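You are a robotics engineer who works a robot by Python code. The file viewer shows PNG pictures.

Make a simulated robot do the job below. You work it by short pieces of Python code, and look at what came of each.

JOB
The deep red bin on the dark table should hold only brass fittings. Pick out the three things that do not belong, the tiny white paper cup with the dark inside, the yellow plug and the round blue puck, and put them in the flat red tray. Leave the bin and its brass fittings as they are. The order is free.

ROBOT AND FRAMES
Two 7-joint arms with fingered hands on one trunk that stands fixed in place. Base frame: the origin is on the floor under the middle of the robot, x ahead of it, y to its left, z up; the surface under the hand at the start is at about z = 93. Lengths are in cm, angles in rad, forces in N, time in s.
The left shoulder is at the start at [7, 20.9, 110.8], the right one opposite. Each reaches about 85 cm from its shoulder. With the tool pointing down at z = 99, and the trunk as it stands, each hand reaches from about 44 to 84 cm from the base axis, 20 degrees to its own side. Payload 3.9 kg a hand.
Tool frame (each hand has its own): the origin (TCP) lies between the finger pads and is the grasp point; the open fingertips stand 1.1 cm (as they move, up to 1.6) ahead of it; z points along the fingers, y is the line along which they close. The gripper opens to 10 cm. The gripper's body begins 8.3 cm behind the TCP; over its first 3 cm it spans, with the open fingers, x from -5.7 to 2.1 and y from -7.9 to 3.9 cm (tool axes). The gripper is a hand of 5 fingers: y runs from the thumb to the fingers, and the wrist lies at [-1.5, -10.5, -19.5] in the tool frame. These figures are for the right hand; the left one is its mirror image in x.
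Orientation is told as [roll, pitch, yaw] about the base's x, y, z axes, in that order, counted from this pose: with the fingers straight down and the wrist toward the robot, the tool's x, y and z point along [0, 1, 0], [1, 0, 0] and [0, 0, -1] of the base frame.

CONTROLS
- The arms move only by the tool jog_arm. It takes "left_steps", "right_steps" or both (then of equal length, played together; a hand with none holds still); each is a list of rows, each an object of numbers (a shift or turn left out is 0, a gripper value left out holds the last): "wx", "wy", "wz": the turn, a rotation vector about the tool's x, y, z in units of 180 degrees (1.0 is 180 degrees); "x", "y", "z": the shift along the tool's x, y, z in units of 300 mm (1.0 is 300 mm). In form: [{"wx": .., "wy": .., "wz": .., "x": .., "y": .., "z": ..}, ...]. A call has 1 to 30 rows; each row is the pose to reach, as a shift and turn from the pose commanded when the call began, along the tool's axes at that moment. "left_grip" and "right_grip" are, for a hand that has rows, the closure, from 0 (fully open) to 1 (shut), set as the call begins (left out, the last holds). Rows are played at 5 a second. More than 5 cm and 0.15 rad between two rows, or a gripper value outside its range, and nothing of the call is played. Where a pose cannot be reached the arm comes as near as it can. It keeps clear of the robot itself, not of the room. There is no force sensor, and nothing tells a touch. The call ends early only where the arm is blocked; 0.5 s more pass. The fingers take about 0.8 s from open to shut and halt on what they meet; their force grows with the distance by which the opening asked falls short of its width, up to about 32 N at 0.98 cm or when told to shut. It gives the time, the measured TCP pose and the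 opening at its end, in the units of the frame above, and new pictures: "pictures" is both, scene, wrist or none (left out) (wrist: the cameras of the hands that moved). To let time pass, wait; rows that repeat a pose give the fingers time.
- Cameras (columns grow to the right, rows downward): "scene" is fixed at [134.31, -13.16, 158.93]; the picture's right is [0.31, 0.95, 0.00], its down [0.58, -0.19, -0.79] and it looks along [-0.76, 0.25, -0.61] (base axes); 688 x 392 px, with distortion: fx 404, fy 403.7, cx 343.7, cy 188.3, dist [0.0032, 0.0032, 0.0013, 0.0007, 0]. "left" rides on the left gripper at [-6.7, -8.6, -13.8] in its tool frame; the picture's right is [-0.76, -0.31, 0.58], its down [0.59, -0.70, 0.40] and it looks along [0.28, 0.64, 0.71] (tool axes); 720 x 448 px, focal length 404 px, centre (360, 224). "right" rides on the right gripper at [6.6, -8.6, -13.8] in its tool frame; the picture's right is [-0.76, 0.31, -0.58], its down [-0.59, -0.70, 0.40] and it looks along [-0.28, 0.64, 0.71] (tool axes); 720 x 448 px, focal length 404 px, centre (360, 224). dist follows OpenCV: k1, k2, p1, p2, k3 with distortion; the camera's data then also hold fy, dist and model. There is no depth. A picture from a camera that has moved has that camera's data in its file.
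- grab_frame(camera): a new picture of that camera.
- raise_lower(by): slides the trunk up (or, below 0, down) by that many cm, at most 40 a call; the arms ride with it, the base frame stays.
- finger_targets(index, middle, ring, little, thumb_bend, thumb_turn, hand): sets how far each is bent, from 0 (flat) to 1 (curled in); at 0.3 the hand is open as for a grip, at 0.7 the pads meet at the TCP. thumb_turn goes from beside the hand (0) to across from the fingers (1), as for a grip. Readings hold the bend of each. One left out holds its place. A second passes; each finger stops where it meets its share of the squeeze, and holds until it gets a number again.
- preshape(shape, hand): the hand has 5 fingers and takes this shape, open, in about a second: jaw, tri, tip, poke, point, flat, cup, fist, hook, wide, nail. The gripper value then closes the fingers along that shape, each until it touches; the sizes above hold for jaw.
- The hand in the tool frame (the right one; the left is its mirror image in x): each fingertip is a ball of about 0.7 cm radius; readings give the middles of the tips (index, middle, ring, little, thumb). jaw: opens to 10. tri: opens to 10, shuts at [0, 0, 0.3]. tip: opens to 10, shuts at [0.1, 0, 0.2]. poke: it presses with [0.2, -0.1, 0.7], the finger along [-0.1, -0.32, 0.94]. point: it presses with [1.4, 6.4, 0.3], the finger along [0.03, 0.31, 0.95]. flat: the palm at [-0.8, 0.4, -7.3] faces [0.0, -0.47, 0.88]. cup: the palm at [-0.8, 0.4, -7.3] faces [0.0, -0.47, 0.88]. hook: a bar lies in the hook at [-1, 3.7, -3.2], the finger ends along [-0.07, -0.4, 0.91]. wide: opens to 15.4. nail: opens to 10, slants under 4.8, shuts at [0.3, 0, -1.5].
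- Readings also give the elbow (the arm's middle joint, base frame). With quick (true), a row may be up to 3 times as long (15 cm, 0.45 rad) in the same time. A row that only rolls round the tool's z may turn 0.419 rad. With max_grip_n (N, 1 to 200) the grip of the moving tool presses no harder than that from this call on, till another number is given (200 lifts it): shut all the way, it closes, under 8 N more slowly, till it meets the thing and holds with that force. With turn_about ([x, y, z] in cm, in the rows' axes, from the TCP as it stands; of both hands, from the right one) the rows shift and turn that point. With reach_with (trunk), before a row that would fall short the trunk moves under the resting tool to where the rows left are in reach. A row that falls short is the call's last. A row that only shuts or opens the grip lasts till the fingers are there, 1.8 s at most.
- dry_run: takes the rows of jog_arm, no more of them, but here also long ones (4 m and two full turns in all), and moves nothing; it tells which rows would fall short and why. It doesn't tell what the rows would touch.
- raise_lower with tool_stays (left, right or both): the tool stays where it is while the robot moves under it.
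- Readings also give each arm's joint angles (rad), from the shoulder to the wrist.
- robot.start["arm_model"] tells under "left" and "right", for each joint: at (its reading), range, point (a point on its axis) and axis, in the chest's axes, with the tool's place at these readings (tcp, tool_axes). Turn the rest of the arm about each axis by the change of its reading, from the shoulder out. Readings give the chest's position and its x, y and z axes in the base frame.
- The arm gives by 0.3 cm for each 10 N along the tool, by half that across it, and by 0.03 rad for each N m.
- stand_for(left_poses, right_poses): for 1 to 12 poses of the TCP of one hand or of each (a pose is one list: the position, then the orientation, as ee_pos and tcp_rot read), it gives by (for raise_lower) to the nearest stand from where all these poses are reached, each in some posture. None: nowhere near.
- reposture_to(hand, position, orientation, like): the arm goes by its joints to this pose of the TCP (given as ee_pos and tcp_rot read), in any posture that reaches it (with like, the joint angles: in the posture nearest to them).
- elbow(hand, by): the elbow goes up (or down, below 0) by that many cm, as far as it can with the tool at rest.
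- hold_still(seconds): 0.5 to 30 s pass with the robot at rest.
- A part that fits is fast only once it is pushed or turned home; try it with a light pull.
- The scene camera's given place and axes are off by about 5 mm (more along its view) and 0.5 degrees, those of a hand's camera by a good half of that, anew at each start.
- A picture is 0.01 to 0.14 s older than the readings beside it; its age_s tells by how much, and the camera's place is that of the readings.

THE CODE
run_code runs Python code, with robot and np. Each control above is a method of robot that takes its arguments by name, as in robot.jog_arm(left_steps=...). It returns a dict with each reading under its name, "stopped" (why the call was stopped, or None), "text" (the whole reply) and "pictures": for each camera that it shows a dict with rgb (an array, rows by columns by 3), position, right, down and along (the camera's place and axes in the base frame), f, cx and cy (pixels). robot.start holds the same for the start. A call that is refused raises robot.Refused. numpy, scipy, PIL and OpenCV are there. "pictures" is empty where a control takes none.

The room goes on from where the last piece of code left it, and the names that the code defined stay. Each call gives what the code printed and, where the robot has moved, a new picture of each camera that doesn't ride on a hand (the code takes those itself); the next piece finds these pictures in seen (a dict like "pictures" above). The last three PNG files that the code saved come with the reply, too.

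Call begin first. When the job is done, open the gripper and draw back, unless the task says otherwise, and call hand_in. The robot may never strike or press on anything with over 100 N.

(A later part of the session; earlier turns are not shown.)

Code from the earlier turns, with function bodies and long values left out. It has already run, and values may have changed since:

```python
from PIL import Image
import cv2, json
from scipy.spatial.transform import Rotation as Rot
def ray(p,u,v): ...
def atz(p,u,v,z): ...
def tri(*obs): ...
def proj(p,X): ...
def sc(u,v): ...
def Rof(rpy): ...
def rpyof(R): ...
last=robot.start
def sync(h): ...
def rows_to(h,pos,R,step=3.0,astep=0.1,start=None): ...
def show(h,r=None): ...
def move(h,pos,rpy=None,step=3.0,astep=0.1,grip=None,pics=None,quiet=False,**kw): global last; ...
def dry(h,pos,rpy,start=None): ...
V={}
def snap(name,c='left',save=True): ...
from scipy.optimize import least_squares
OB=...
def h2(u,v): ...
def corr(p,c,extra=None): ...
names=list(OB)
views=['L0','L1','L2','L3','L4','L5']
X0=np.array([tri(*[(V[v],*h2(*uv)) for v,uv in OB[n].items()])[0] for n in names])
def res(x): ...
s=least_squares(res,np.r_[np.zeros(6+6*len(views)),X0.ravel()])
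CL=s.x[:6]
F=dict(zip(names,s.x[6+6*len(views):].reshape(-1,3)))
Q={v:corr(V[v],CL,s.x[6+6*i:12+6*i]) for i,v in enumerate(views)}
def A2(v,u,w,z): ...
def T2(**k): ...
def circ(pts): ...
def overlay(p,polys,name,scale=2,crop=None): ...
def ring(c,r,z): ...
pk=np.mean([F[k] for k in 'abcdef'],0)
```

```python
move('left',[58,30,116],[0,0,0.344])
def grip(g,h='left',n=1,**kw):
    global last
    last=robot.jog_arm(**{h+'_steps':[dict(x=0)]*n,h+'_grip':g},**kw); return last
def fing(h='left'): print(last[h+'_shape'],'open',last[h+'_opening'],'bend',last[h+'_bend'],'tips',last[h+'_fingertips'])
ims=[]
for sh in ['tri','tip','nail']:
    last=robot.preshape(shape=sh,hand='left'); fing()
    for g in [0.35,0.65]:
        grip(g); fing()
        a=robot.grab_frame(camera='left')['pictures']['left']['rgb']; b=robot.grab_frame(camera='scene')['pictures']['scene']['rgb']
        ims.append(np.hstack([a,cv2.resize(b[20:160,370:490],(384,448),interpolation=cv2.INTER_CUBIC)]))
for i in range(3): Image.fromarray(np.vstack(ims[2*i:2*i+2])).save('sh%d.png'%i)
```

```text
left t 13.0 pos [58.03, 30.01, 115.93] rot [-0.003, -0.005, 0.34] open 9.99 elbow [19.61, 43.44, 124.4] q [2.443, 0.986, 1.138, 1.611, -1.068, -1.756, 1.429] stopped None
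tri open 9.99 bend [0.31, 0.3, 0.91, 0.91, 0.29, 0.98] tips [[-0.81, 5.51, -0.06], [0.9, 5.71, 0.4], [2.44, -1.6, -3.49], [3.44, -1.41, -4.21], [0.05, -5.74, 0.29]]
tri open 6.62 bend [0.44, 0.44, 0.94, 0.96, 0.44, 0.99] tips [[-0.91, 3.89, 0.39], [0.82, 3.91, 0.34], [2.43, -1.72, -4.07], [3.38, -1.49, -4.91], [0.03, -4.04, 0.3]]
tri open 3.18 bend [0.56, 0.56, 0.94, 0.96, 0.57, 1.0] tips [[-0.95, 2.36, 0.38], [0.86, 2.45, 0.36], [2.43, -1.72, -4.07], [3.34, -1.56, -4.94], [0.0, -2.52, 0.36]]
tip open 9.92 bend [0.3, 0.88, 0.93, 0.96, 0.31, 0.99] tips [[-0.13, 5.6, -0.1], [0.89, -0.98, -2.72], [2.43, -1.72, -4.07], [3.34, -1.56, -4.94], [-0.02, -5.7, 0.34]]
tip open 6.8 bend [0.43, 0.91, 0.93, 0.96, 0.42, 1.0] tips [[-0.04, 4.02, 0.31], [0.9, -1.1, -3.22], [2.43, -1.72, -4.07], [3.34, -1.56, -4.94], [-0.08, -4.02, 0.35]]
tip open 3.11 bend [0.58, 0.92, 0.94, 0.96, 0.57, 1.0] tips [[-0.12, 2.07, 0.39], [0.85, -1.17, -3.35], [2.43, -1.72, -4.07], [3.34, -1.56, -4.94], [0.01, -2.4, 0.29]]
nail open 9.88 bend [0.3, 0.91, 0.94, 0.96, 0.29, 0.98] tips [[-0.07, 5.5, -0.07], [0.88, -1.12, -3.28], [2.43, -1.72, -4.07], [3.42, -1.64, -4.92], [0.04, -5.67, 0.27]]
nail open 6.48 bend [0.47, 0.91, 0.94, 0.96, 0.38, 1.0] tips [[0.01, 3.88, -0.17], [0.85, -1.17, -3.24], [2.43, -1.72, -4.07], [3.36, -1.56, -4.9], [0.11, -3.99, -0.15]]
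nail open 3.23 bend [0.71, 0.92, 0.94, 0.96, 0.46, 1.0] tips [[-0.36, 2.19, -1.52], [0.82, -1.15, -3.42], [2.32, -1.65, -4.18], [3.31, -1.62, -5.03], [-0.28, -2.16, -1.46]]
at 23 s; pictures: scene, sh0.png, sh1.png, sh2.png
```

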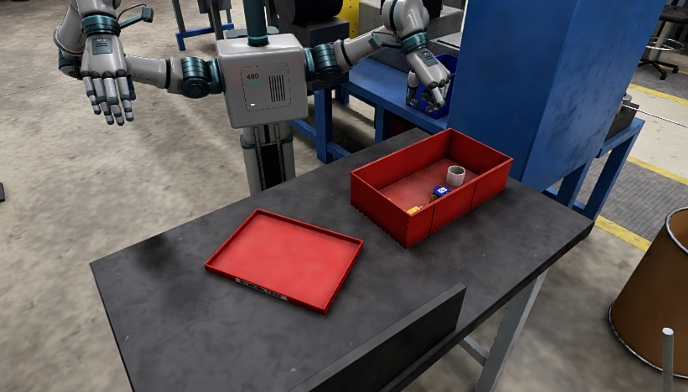

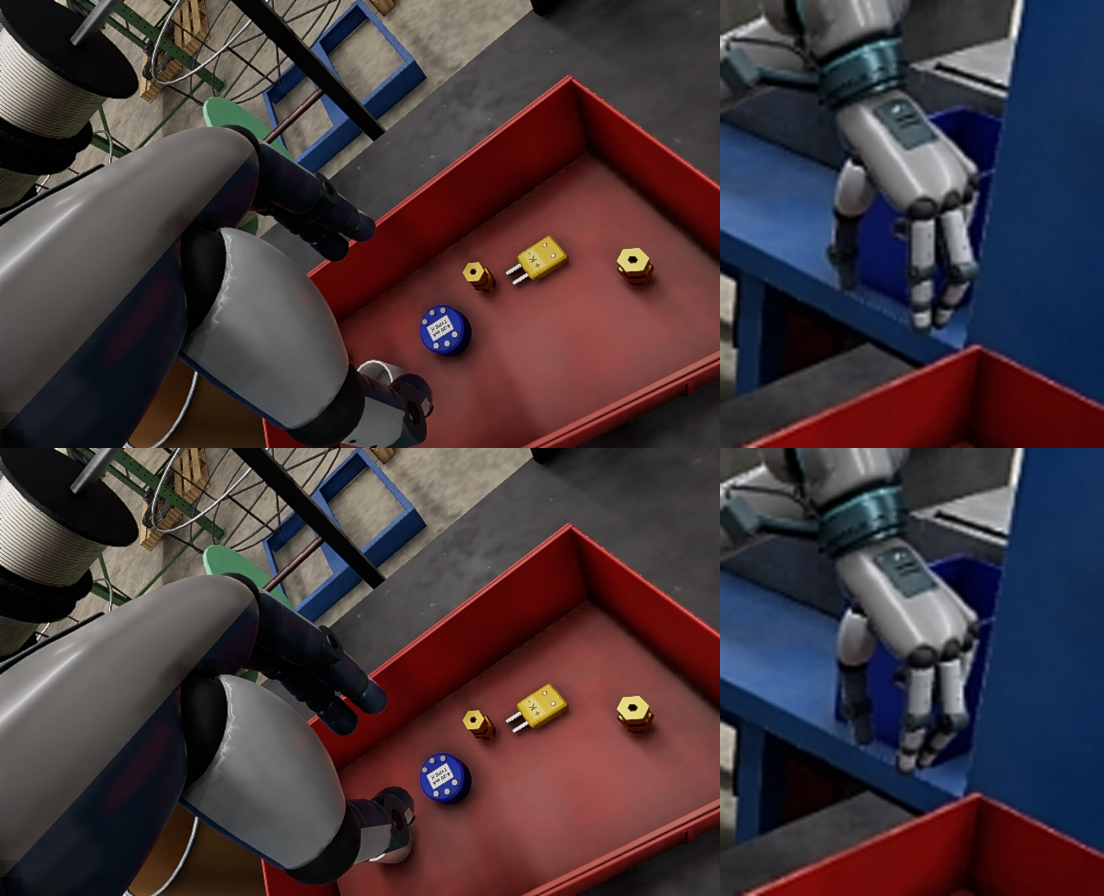

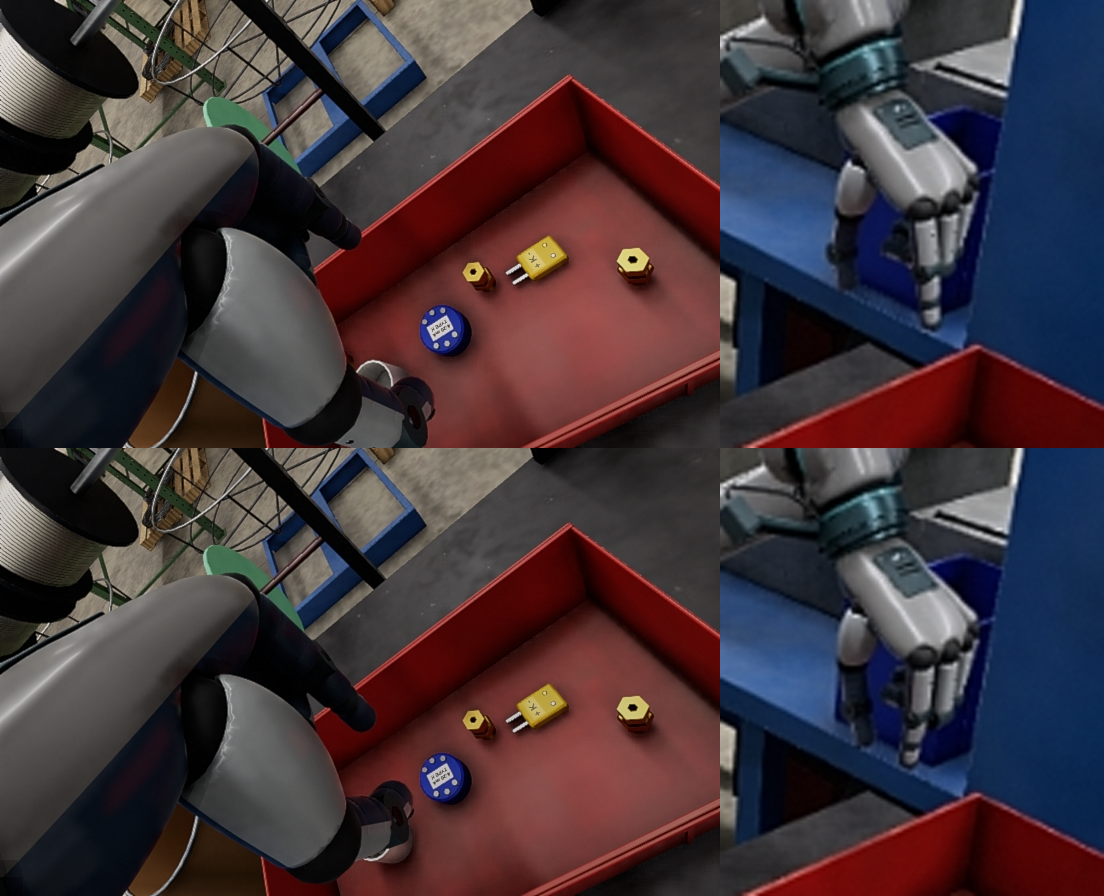

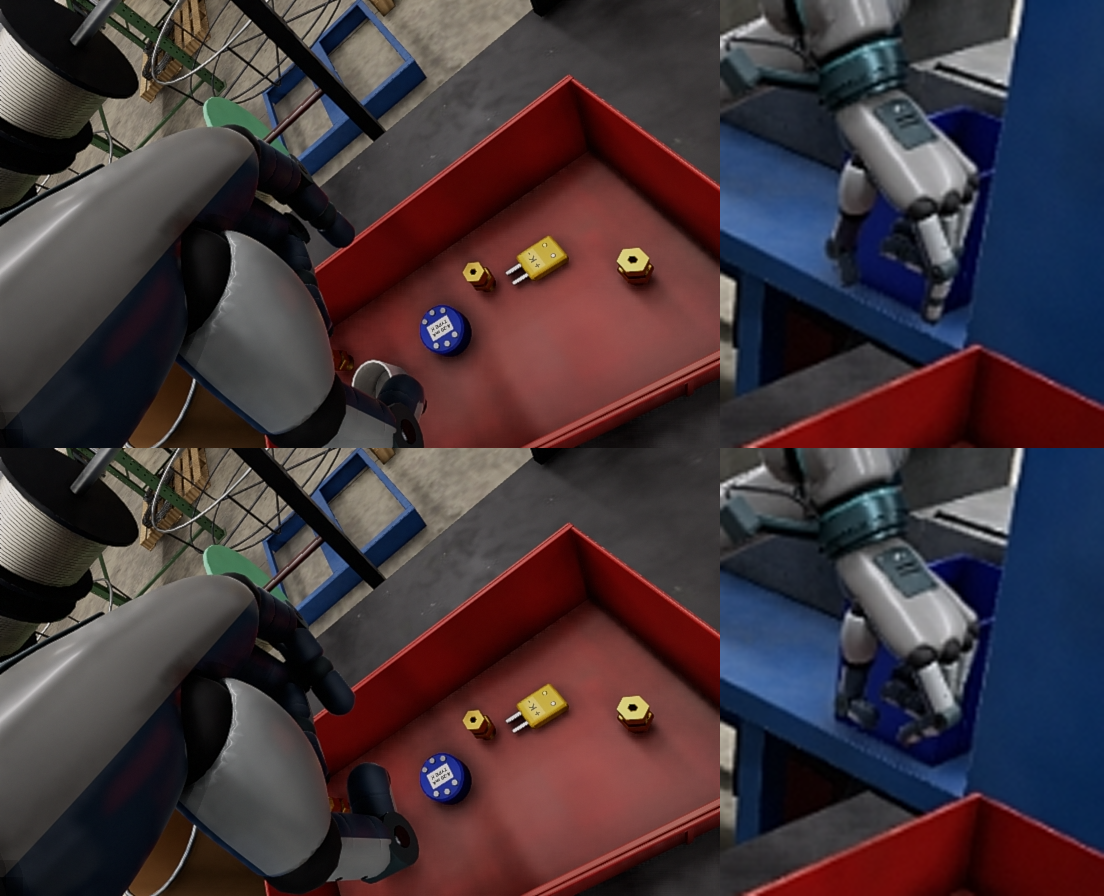

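```python
last=robot.preshape(shape='tri',hand='left'); grip(0.32); fing()
move('left',[62,0,112],[0,0,-0.3])
snap('T1')
move('left',[68,-6,105],[0,0,-0.3])
snap('T2')
s_=snap('S2','scene',False)
print(proj(s_,[68,-6,105]))
u,v=proj(s_,[68,-6,110]).astype(int)
Image.fromarray(s_['rgb'][v-70:v+50,u-60:u+60]).resize((960,960),Image.BICUBIC).save('s.png')
```

```text
tri open 6.7 bend [0.43, 0.44, 0.94, 0.96, 0.44, 0.99] tips [[-0.83, 4.03, 0.41], [0.95, 3.99, 0.35], [2.39, -1.71, -4.08], [3.37, -1.64, -4.92], [-0.02, -4.03, 0.29]]
left t 28.2 pos [61.99, -0.07, 111.83] rot [0.001, 0.001, -0.297] open 6.82 elbow [30.54, 29.4, 125.42] q [2.145, 0.407, 1.358, 1.361, -1.056, -1.41, 1.087] stopped None
left t 29.6 pos [67.89, -6.03, 104.91] rot [-0.001, 0.001, -0.297] open 6.82 elbow [33.97, 21.96, 121.15] q [1.96, 0.127, 1.328, 1.005, -1.15, -1.274, 0.979] stopped None
[277.54 203.86]
at 30 s; pictures: scene, T1.png, T2.png, s.png
```

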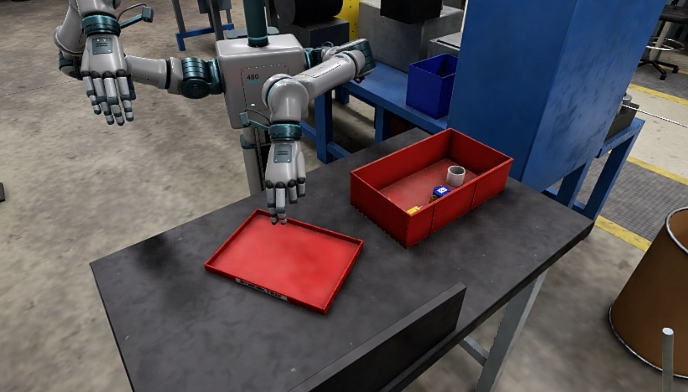

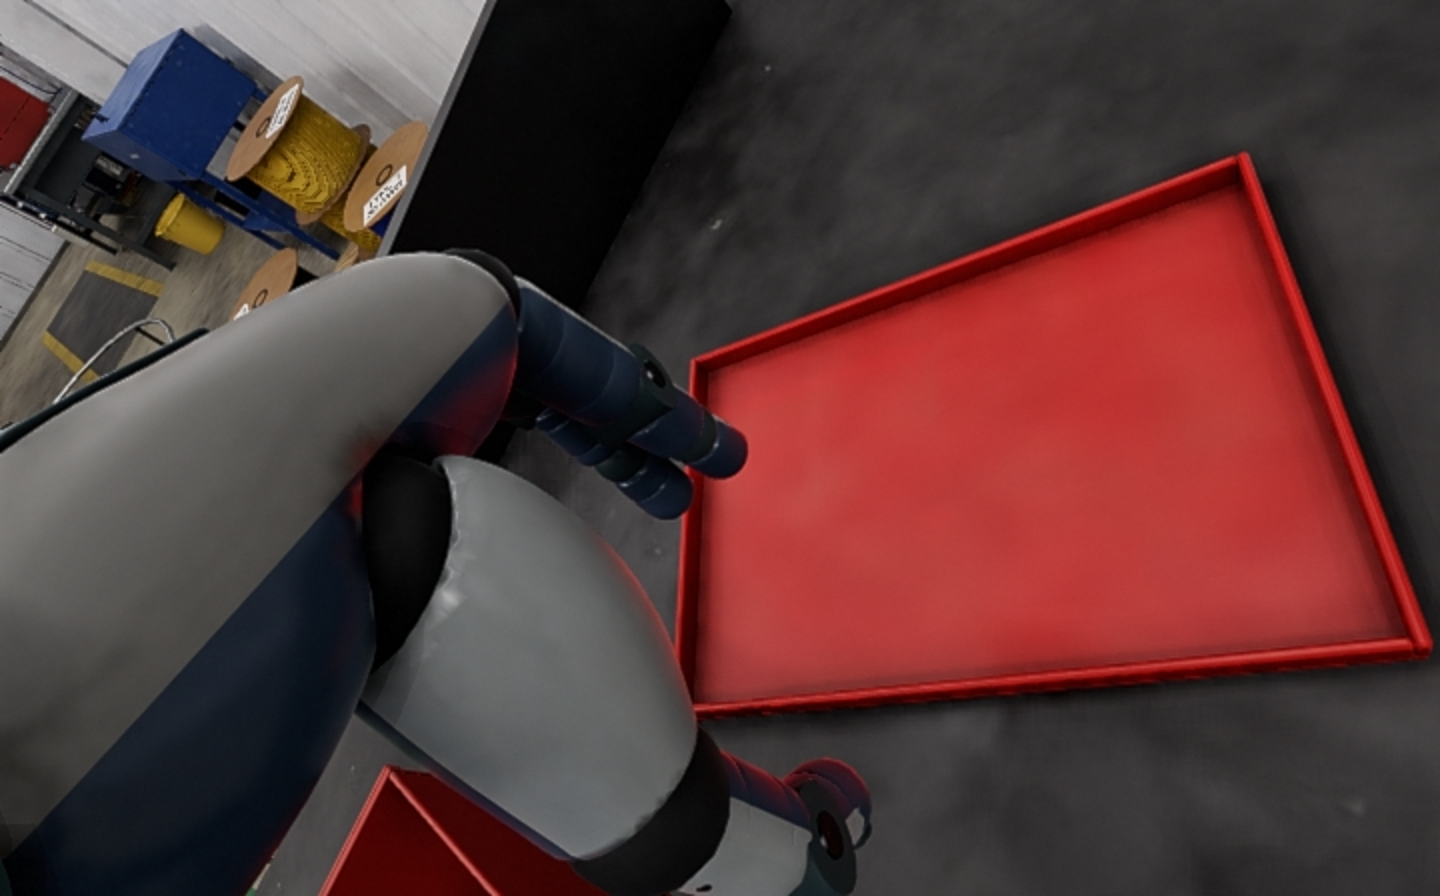

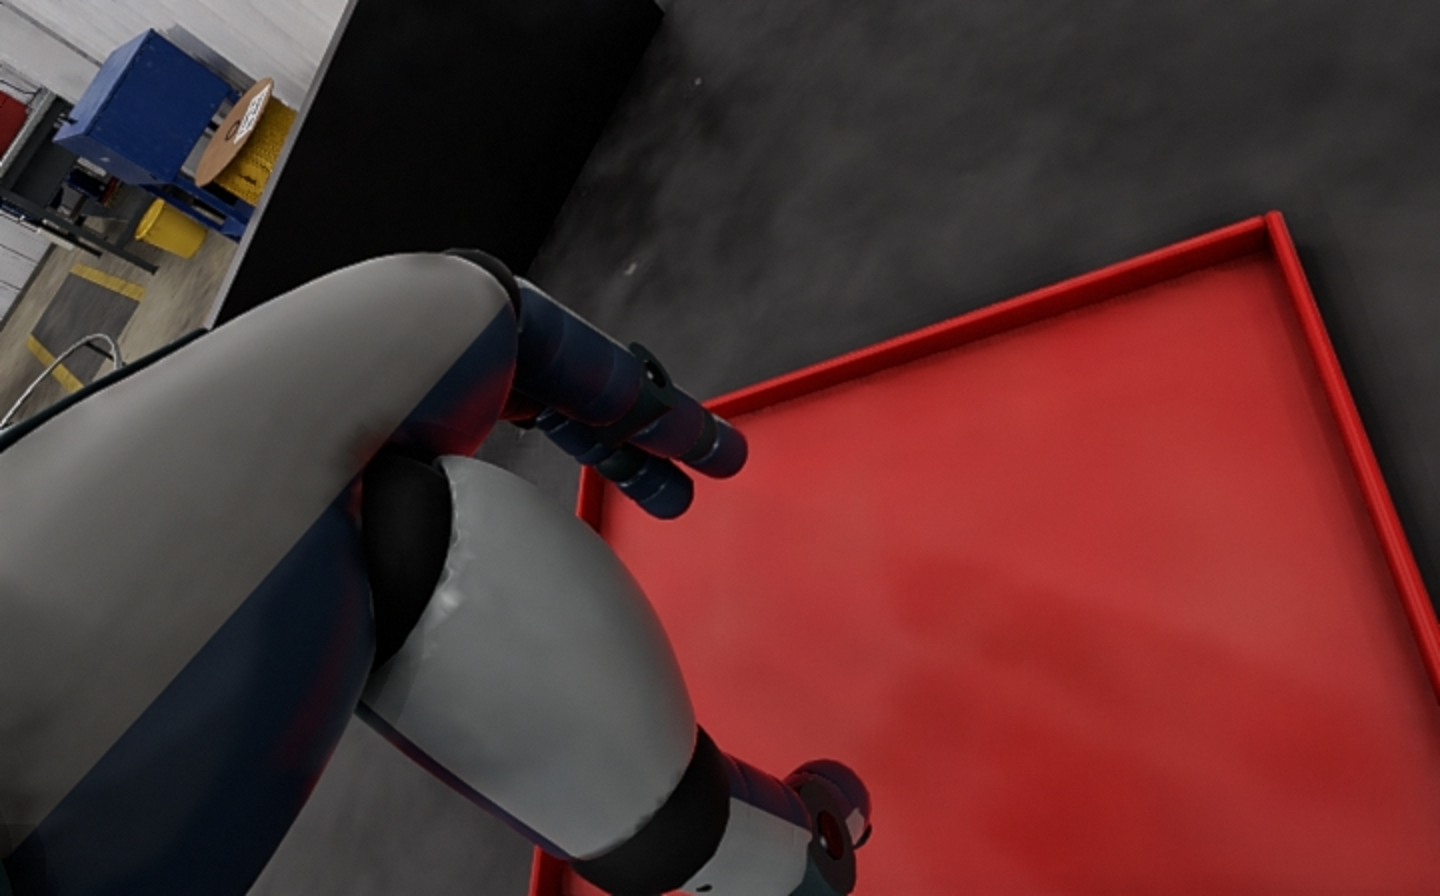

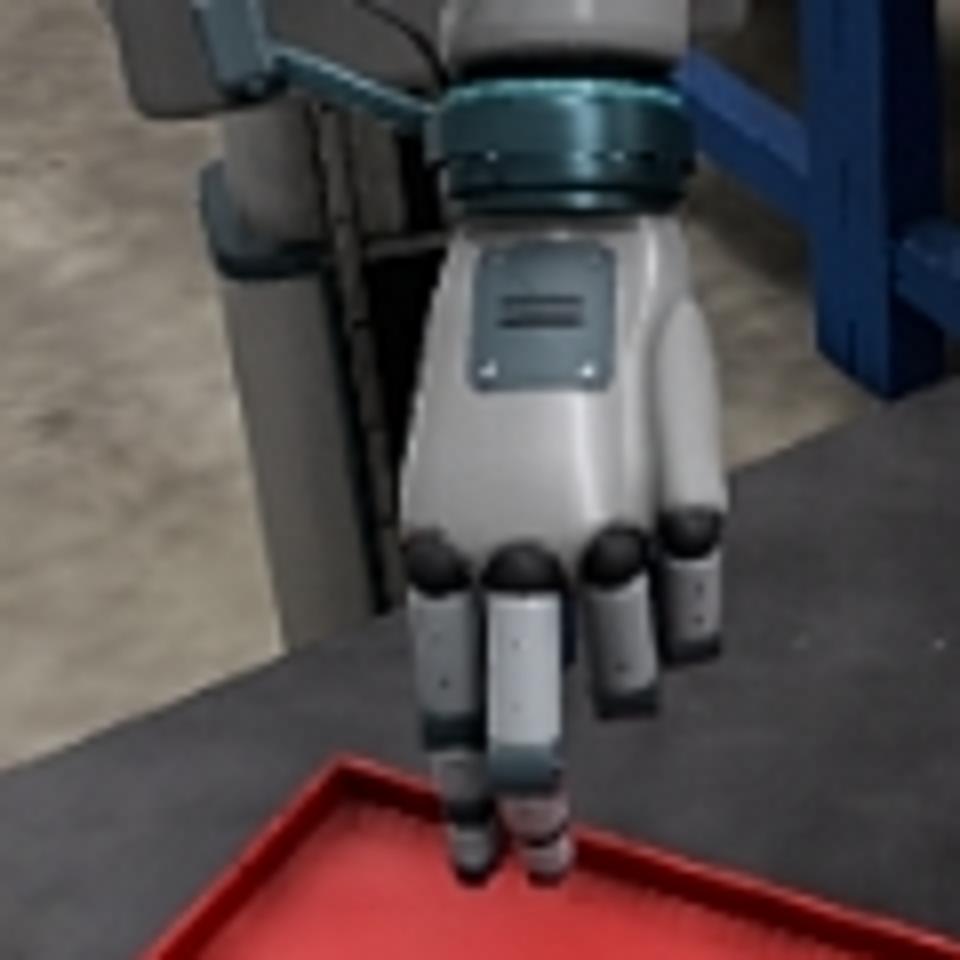

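```python
for k in ['T1','T2']: Q[k]=corr(V[k],CL)
print('rim far right',T2(T1=(1243,156),T2=(1273,214)))
print('floor far right',T2(T1=(1240,183),T2=(1270,250)))
print('table speck',T2(T1=(767,68),T2=(697,81)),T2(T1=(716,224),T2=(630,268)))
print('rim near left',A2('L2',1282,222,95),'bottom',A2('L2',1281,250,93.2))
for uv in [(695,361),(1243,156),(1425,645),(680,712)]: print(A2('T1',*uv,95))
for p,y in [([66,-10,95.5],-0.4),([71,-5,94.5],-0.4),([74,1,94.5],-0.3),([58.15,42.2,96],0.344),([67.2,26,94.5],0.344)]:
    print(p,dry('left',p,[0,0,y]).split('\n')[0])
```

```text
rim far right (array([ 69.78, -23.47,  94.68]), array([0.03, 0.03]))
floor far right (array([ 69.31, -22.58,  94.28]), array([0.01, 0.01]))
table speck (array([103.05, -21.44,  93.79]), array([0.01, 0.01])) (array([ 96.41, -10.31,  93.65]), array([0.02, 0.02]))
rim near left [73.23 10.37 95.  ] bottom [73.35 10.49 93.2 ]
[87.73 -2.63 95.  ]
[ 69.59 -23.29  95.  ]
[ 54.8  -10.24  95.  ]
[72.79 10.12 95.  ]
[66, -10, 95.5] every row is in reach
[71, -5, 94.5] every row is in reach
[74, 1, 94.5] every row is in reach
[58.15, 42.2, 96] every row is in reach
[67.2, 26, 94.5] every row is in reach
at 30 s; pictures: scene
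```

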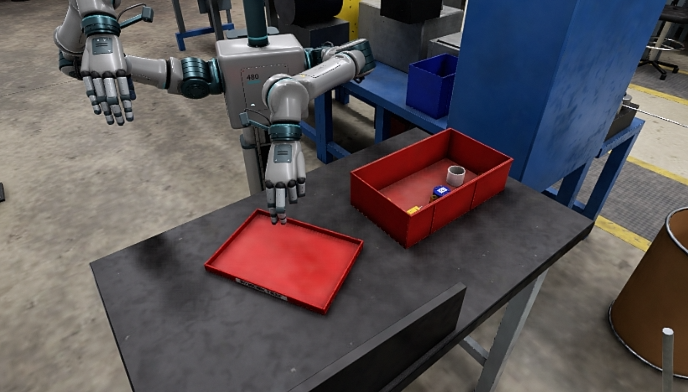

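```python
YAW=0.344
cup=np.array([58.15,42.2])
move('left',[66,-4,113],[0,0,-0.3])
move('left',[*cup,112],[0,0,YAW])
move('left',[*cup,101],step=1.5)
def tipsW(h='left'):
    return np.array(last[h+'_ee_pos'])+np.array(last[h+'_fingertips'])@Rof(last[h+'_tcp_rot']).T
def look(name,polys=[]):
    p=corr(snap(name,save=False),CL); Q[name]=p
    T=tipsW(); pl=list(polys)
    for t in T[[0,1,4]]:
        pl.append([t+0.7*(np.cos(a)*p['right']+np.sin(a)*p['down']) for a in np.linspace(0,6.283,24)])
    overlay(p,pl,name+'.png')
def scn(X,name='s.png',w=50):
    s_=snap('Sx','scene',False); u,v=proj(s_,X).astype(int)
    Image.fromarray(s_['rgb'][max(0,v-w):v+w,u-w:u+w]).resize((900,900),Image.BICUBIC).save(name)
look('c1',[ring(cup,2.2,97.45)])
scn([*cup,100])
```

```text
left t 30.8 pos [66.01, -4.07, 112.93] rot [-0.001, -0.001, -0.297] open 6.82 elbow [32.38, 23.22, 124.68] q [2.084, 0.176, 1.388, 1.012, -1.019, -1.433, 0.977] stopped None
left t 34.6 pos [58.19, 41.96, 111.9] rot [-0.002, -0.001, 0.343] open 6.82 elbow [16.8, 46.75, 119.37] q [2.374, 1.199, 1.147, 1.52, -1.185, -1.66, 1.119] stopped None
left t 36.7 pos [58.29, 42.13, 100.83] rot [-0.002, -0.001, 0.343] open 6.82 elbow [15.18, 48.37, 115.54] q [2.224, 1.328, 1.082, 1.691, -1.415, -1.421, 1.138] stopped None
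at 37 s; pictures: scene, c1.png, s.png
```

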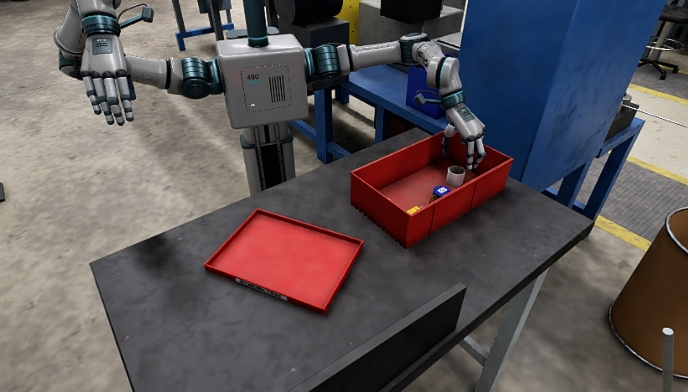

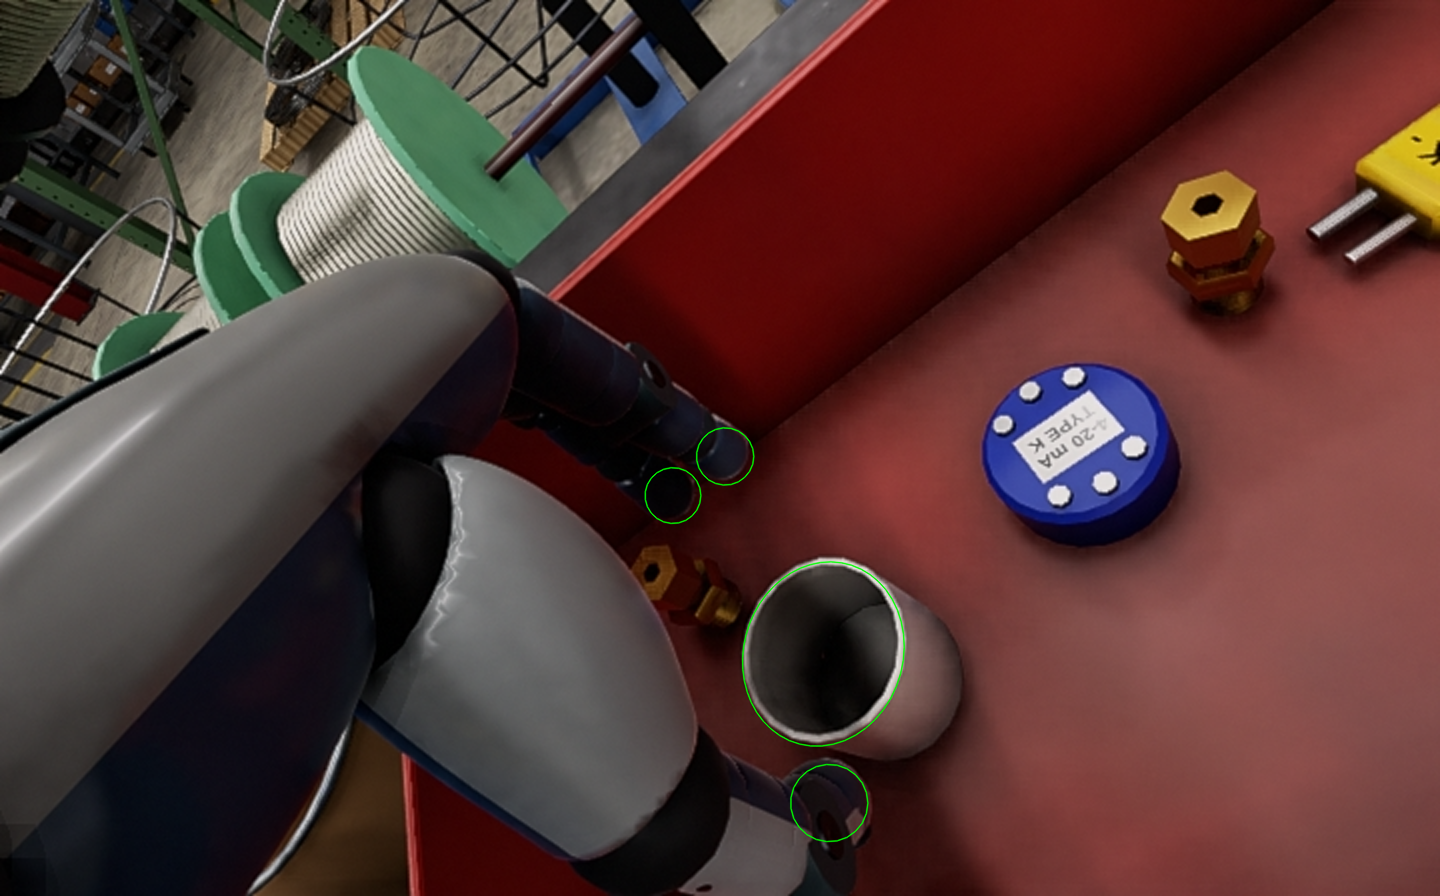

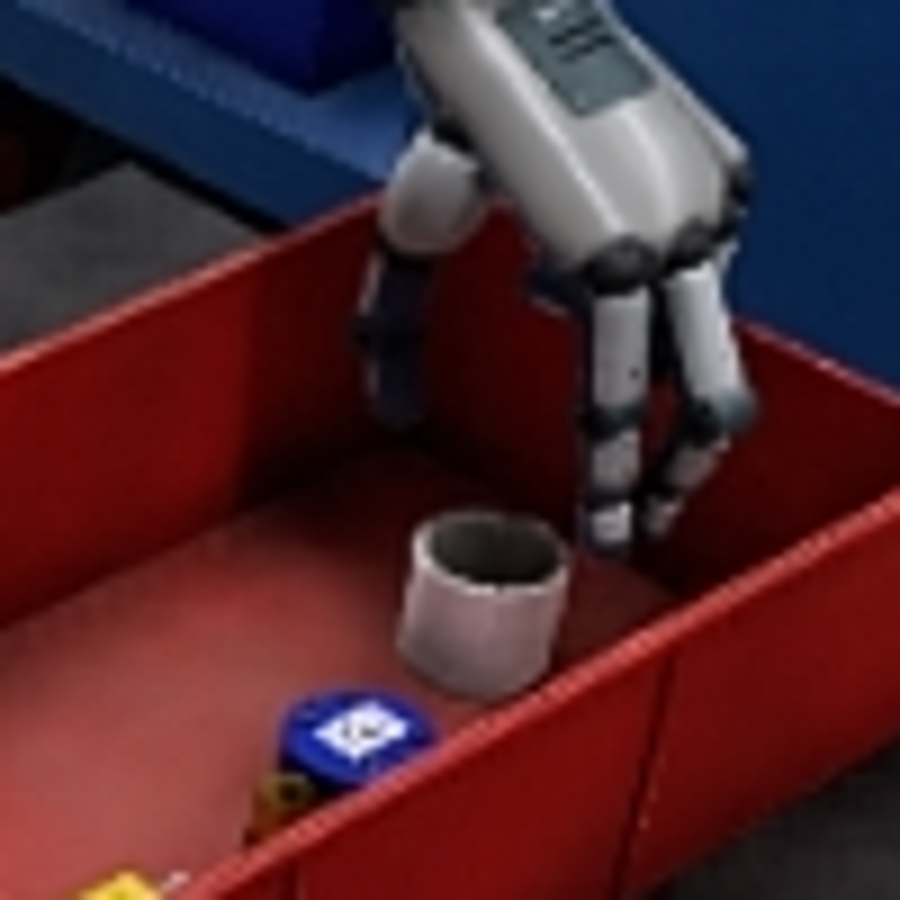

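```python
move('left',[58.05,42.2,96.5],step=0.8)
look('c2',[ring(cup,2.2,97.45),ring(F['fitF'],0.9,97.1)])
scn([*cup,100])
print(tipsW())
```

```text
left t 38.3 pos [58.19, 42.2, 96.34] rot [-0.002, -0.001, 0.343] open 6.82 elbow [14.99, 48.87, 114.66] q [2.173, 1.354, 1.03, 1.728, -1.513, -1.309, 1.147] stopped None
[[ 62.27  42.77  95.94]
 [ 61.72  44.41  95.91]
 [ 55.77  43.88 100.41]
 [ 55.59  44.76 101.24]
 [ 54.25  40.75  96.04]]
at 38 s; pictures: scene, c2.png, s.png
```

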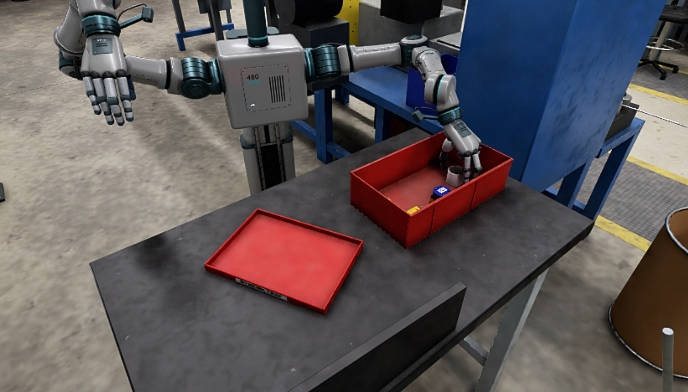

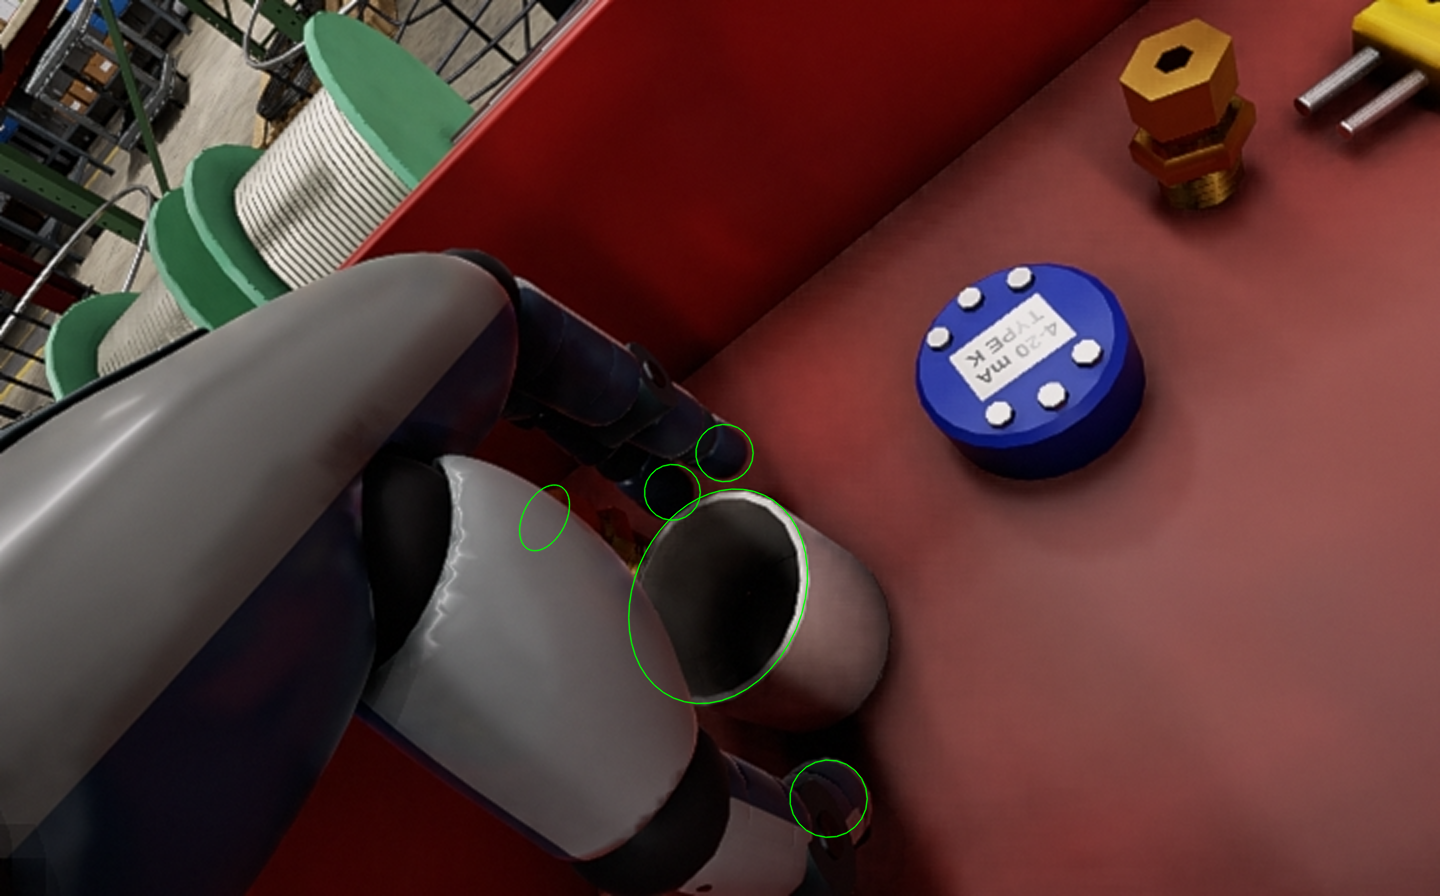

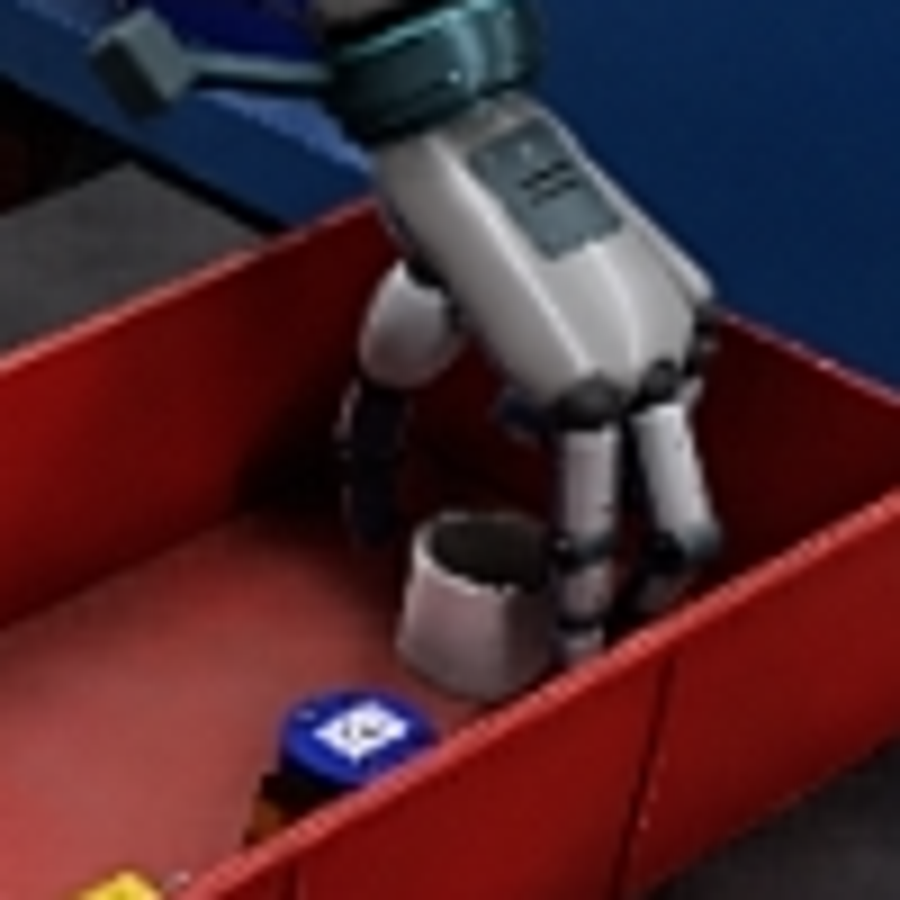

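```python
grip(1.0,max_grip_n=4); fing()
last=robot.hold_still(seconds=0.6); fing(); show('left')
zc=last['left_ee_pos'][2]
look('c3',[ring(cup,2.2,97.45)])
move('left',[58.05,42.2,100],step=0.7); fing()
look('c4',[ring(cup,2.2,97.45+last['left_ee_pos'][2]-zc),ring(F['fitF'],0.9,97.1)])
scn([*cup,100])
```

```text
tri open 3.38 bend [0.56, 0.57, 0.95, 0.97, 0.55, 1.0] tips [[-0.83, 2.29, 0.4], [0.98, 2.23, 0.39], [2.45, -1.73, -4.26], [3.41, -1.76, -5.09], [-0.07, -2.9, 0.31]]
tri open 3.25 bend [0.58, 0.58, 0.98, 1.0, 0.53, 1.0] tips [[-0.92, 2.18, 0.4], [0.68, 2.12, 0.4], [2.32, -1.9, -4.92], [3.23, -1.86, -5.72], [-0.02, -2.93, 0.29]]
left t 40.8 pos [58.18, 42.2, 96.36] rot [-0.002, -0.002, 0.343] open 3.25 elbow [14.99, 48.87, 114.66] q [2.173, 1.354, 1.03, 1.728, -1.513, -1.309, 1.148] stopped None
left t 42.3 pos [58.27, 42.2, 99.79] rot [-0.002, -0.002, 0.343] open 3.26 elbow [15.3, 48.17, 115.52] q [2.231, 1.339, 1.052, 1.705, -1.436, -1.393, 1.14] stopped None
tri open 3.26 bend [0.58, 0.58, 0.99, 1.0, 0.53, 1.0] tips [[-0.92, 2.18, 0.4], [0.68, 2.12, 0.4], [2.27, -1.92, -4.97], [3.17, -1.71, -5.86], [-0.02, -2.93, 0.29]]
at 42 s; pictures: scene, c3.png, c4.png, s.png
```

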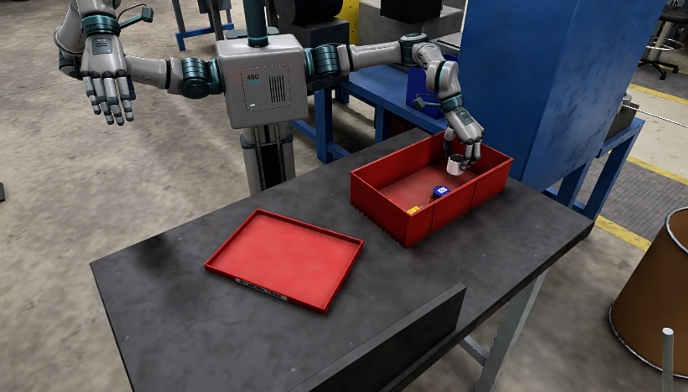

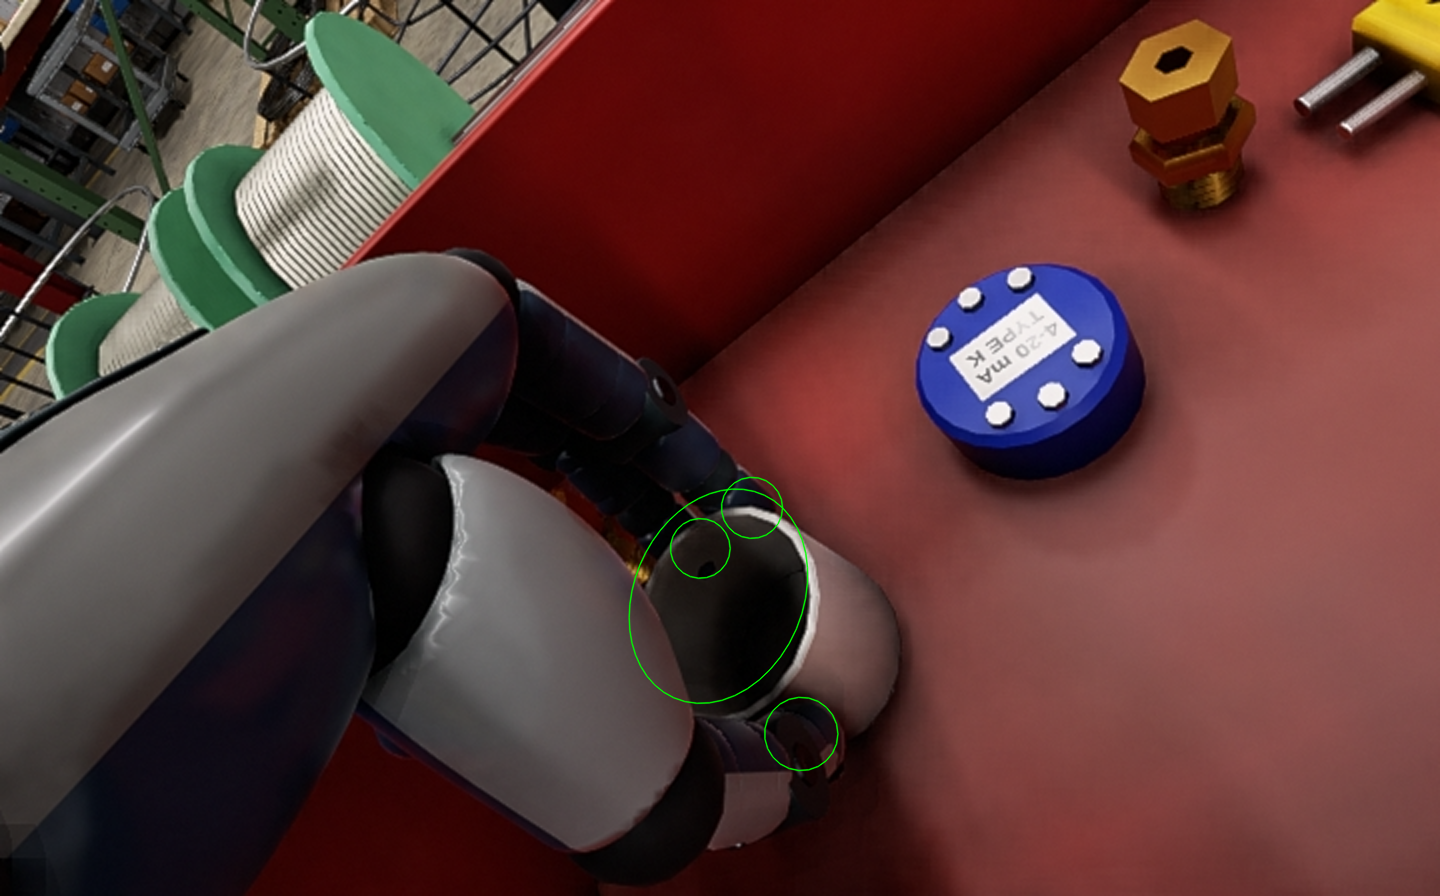

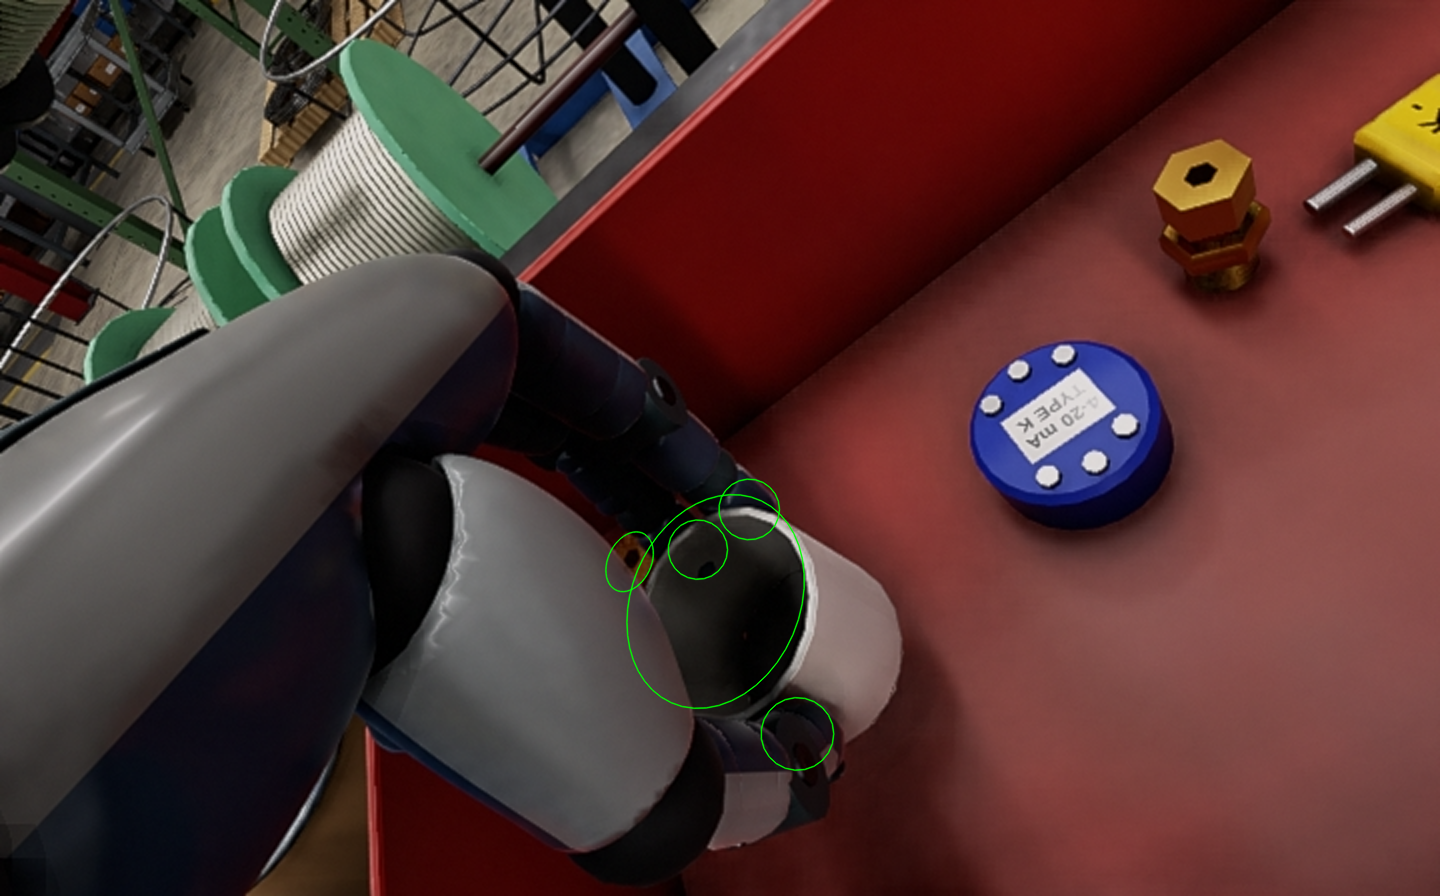

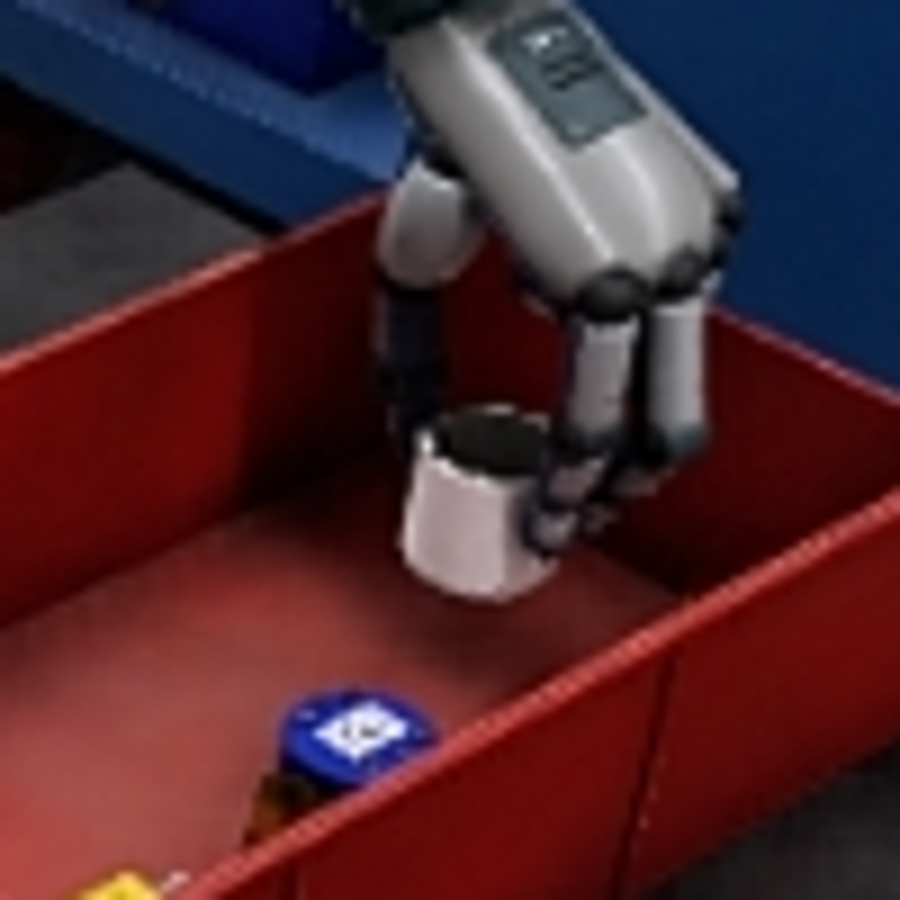

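```python
move('left',[58.05,42.2,112],step=1.5)
move('left',[65.9,-11.1,110],[0,0,-0.4],step=2.2); fing()
move('left',[65.9,-11.1,98],step=1.2)
look('c5',[ring([65.8,-11],2.2,97.45+last['left_ee_pos'][2]-zc)])
scn([65.9,-11.1,98])
```

```text
left t 44.3 pos [58.1, 41.98, 111.79] rot [0.0, -0.001, 0.343] open 0.45 elbow [16.96, 46.83, 119.2] q [2.347, 1.208, 1.176, 1.529, -1.196, -1.667, 1.124] stopped None
left t 49.9 pos [65.87, -11.09, 109.78] rot [0.0, 0.003, -0.402] open 0.04 elbow [33.37, 17.58, 122.33] q [2.011, -0.01, 1.396, 0.855, -1.035, -1.363, 0.887] stopped None
tri open 0.04 bend [0.66, 0.71, 0.99, 1.0, 0.7, 1.0] tips [[-0.86, 1.09, 0.37], [0.87, 0.35, 0.45], [2.28, -1.92, -4.97], [3.16, -1.69, -5.82], [-0.13, -0.3, 0.21]]
left t 52.3 pos [65.91, -11.08, 97.9] rot [-0.002, 0.0, -0.401] open 0.04 elbow [35.01, 20.28, 118.72] q [1.874, 0.072, 1.286, 1.075, -1.265, -1.124, 0.988] stopped None
at 52 s; pictures: scene, c5.png, s.png
```

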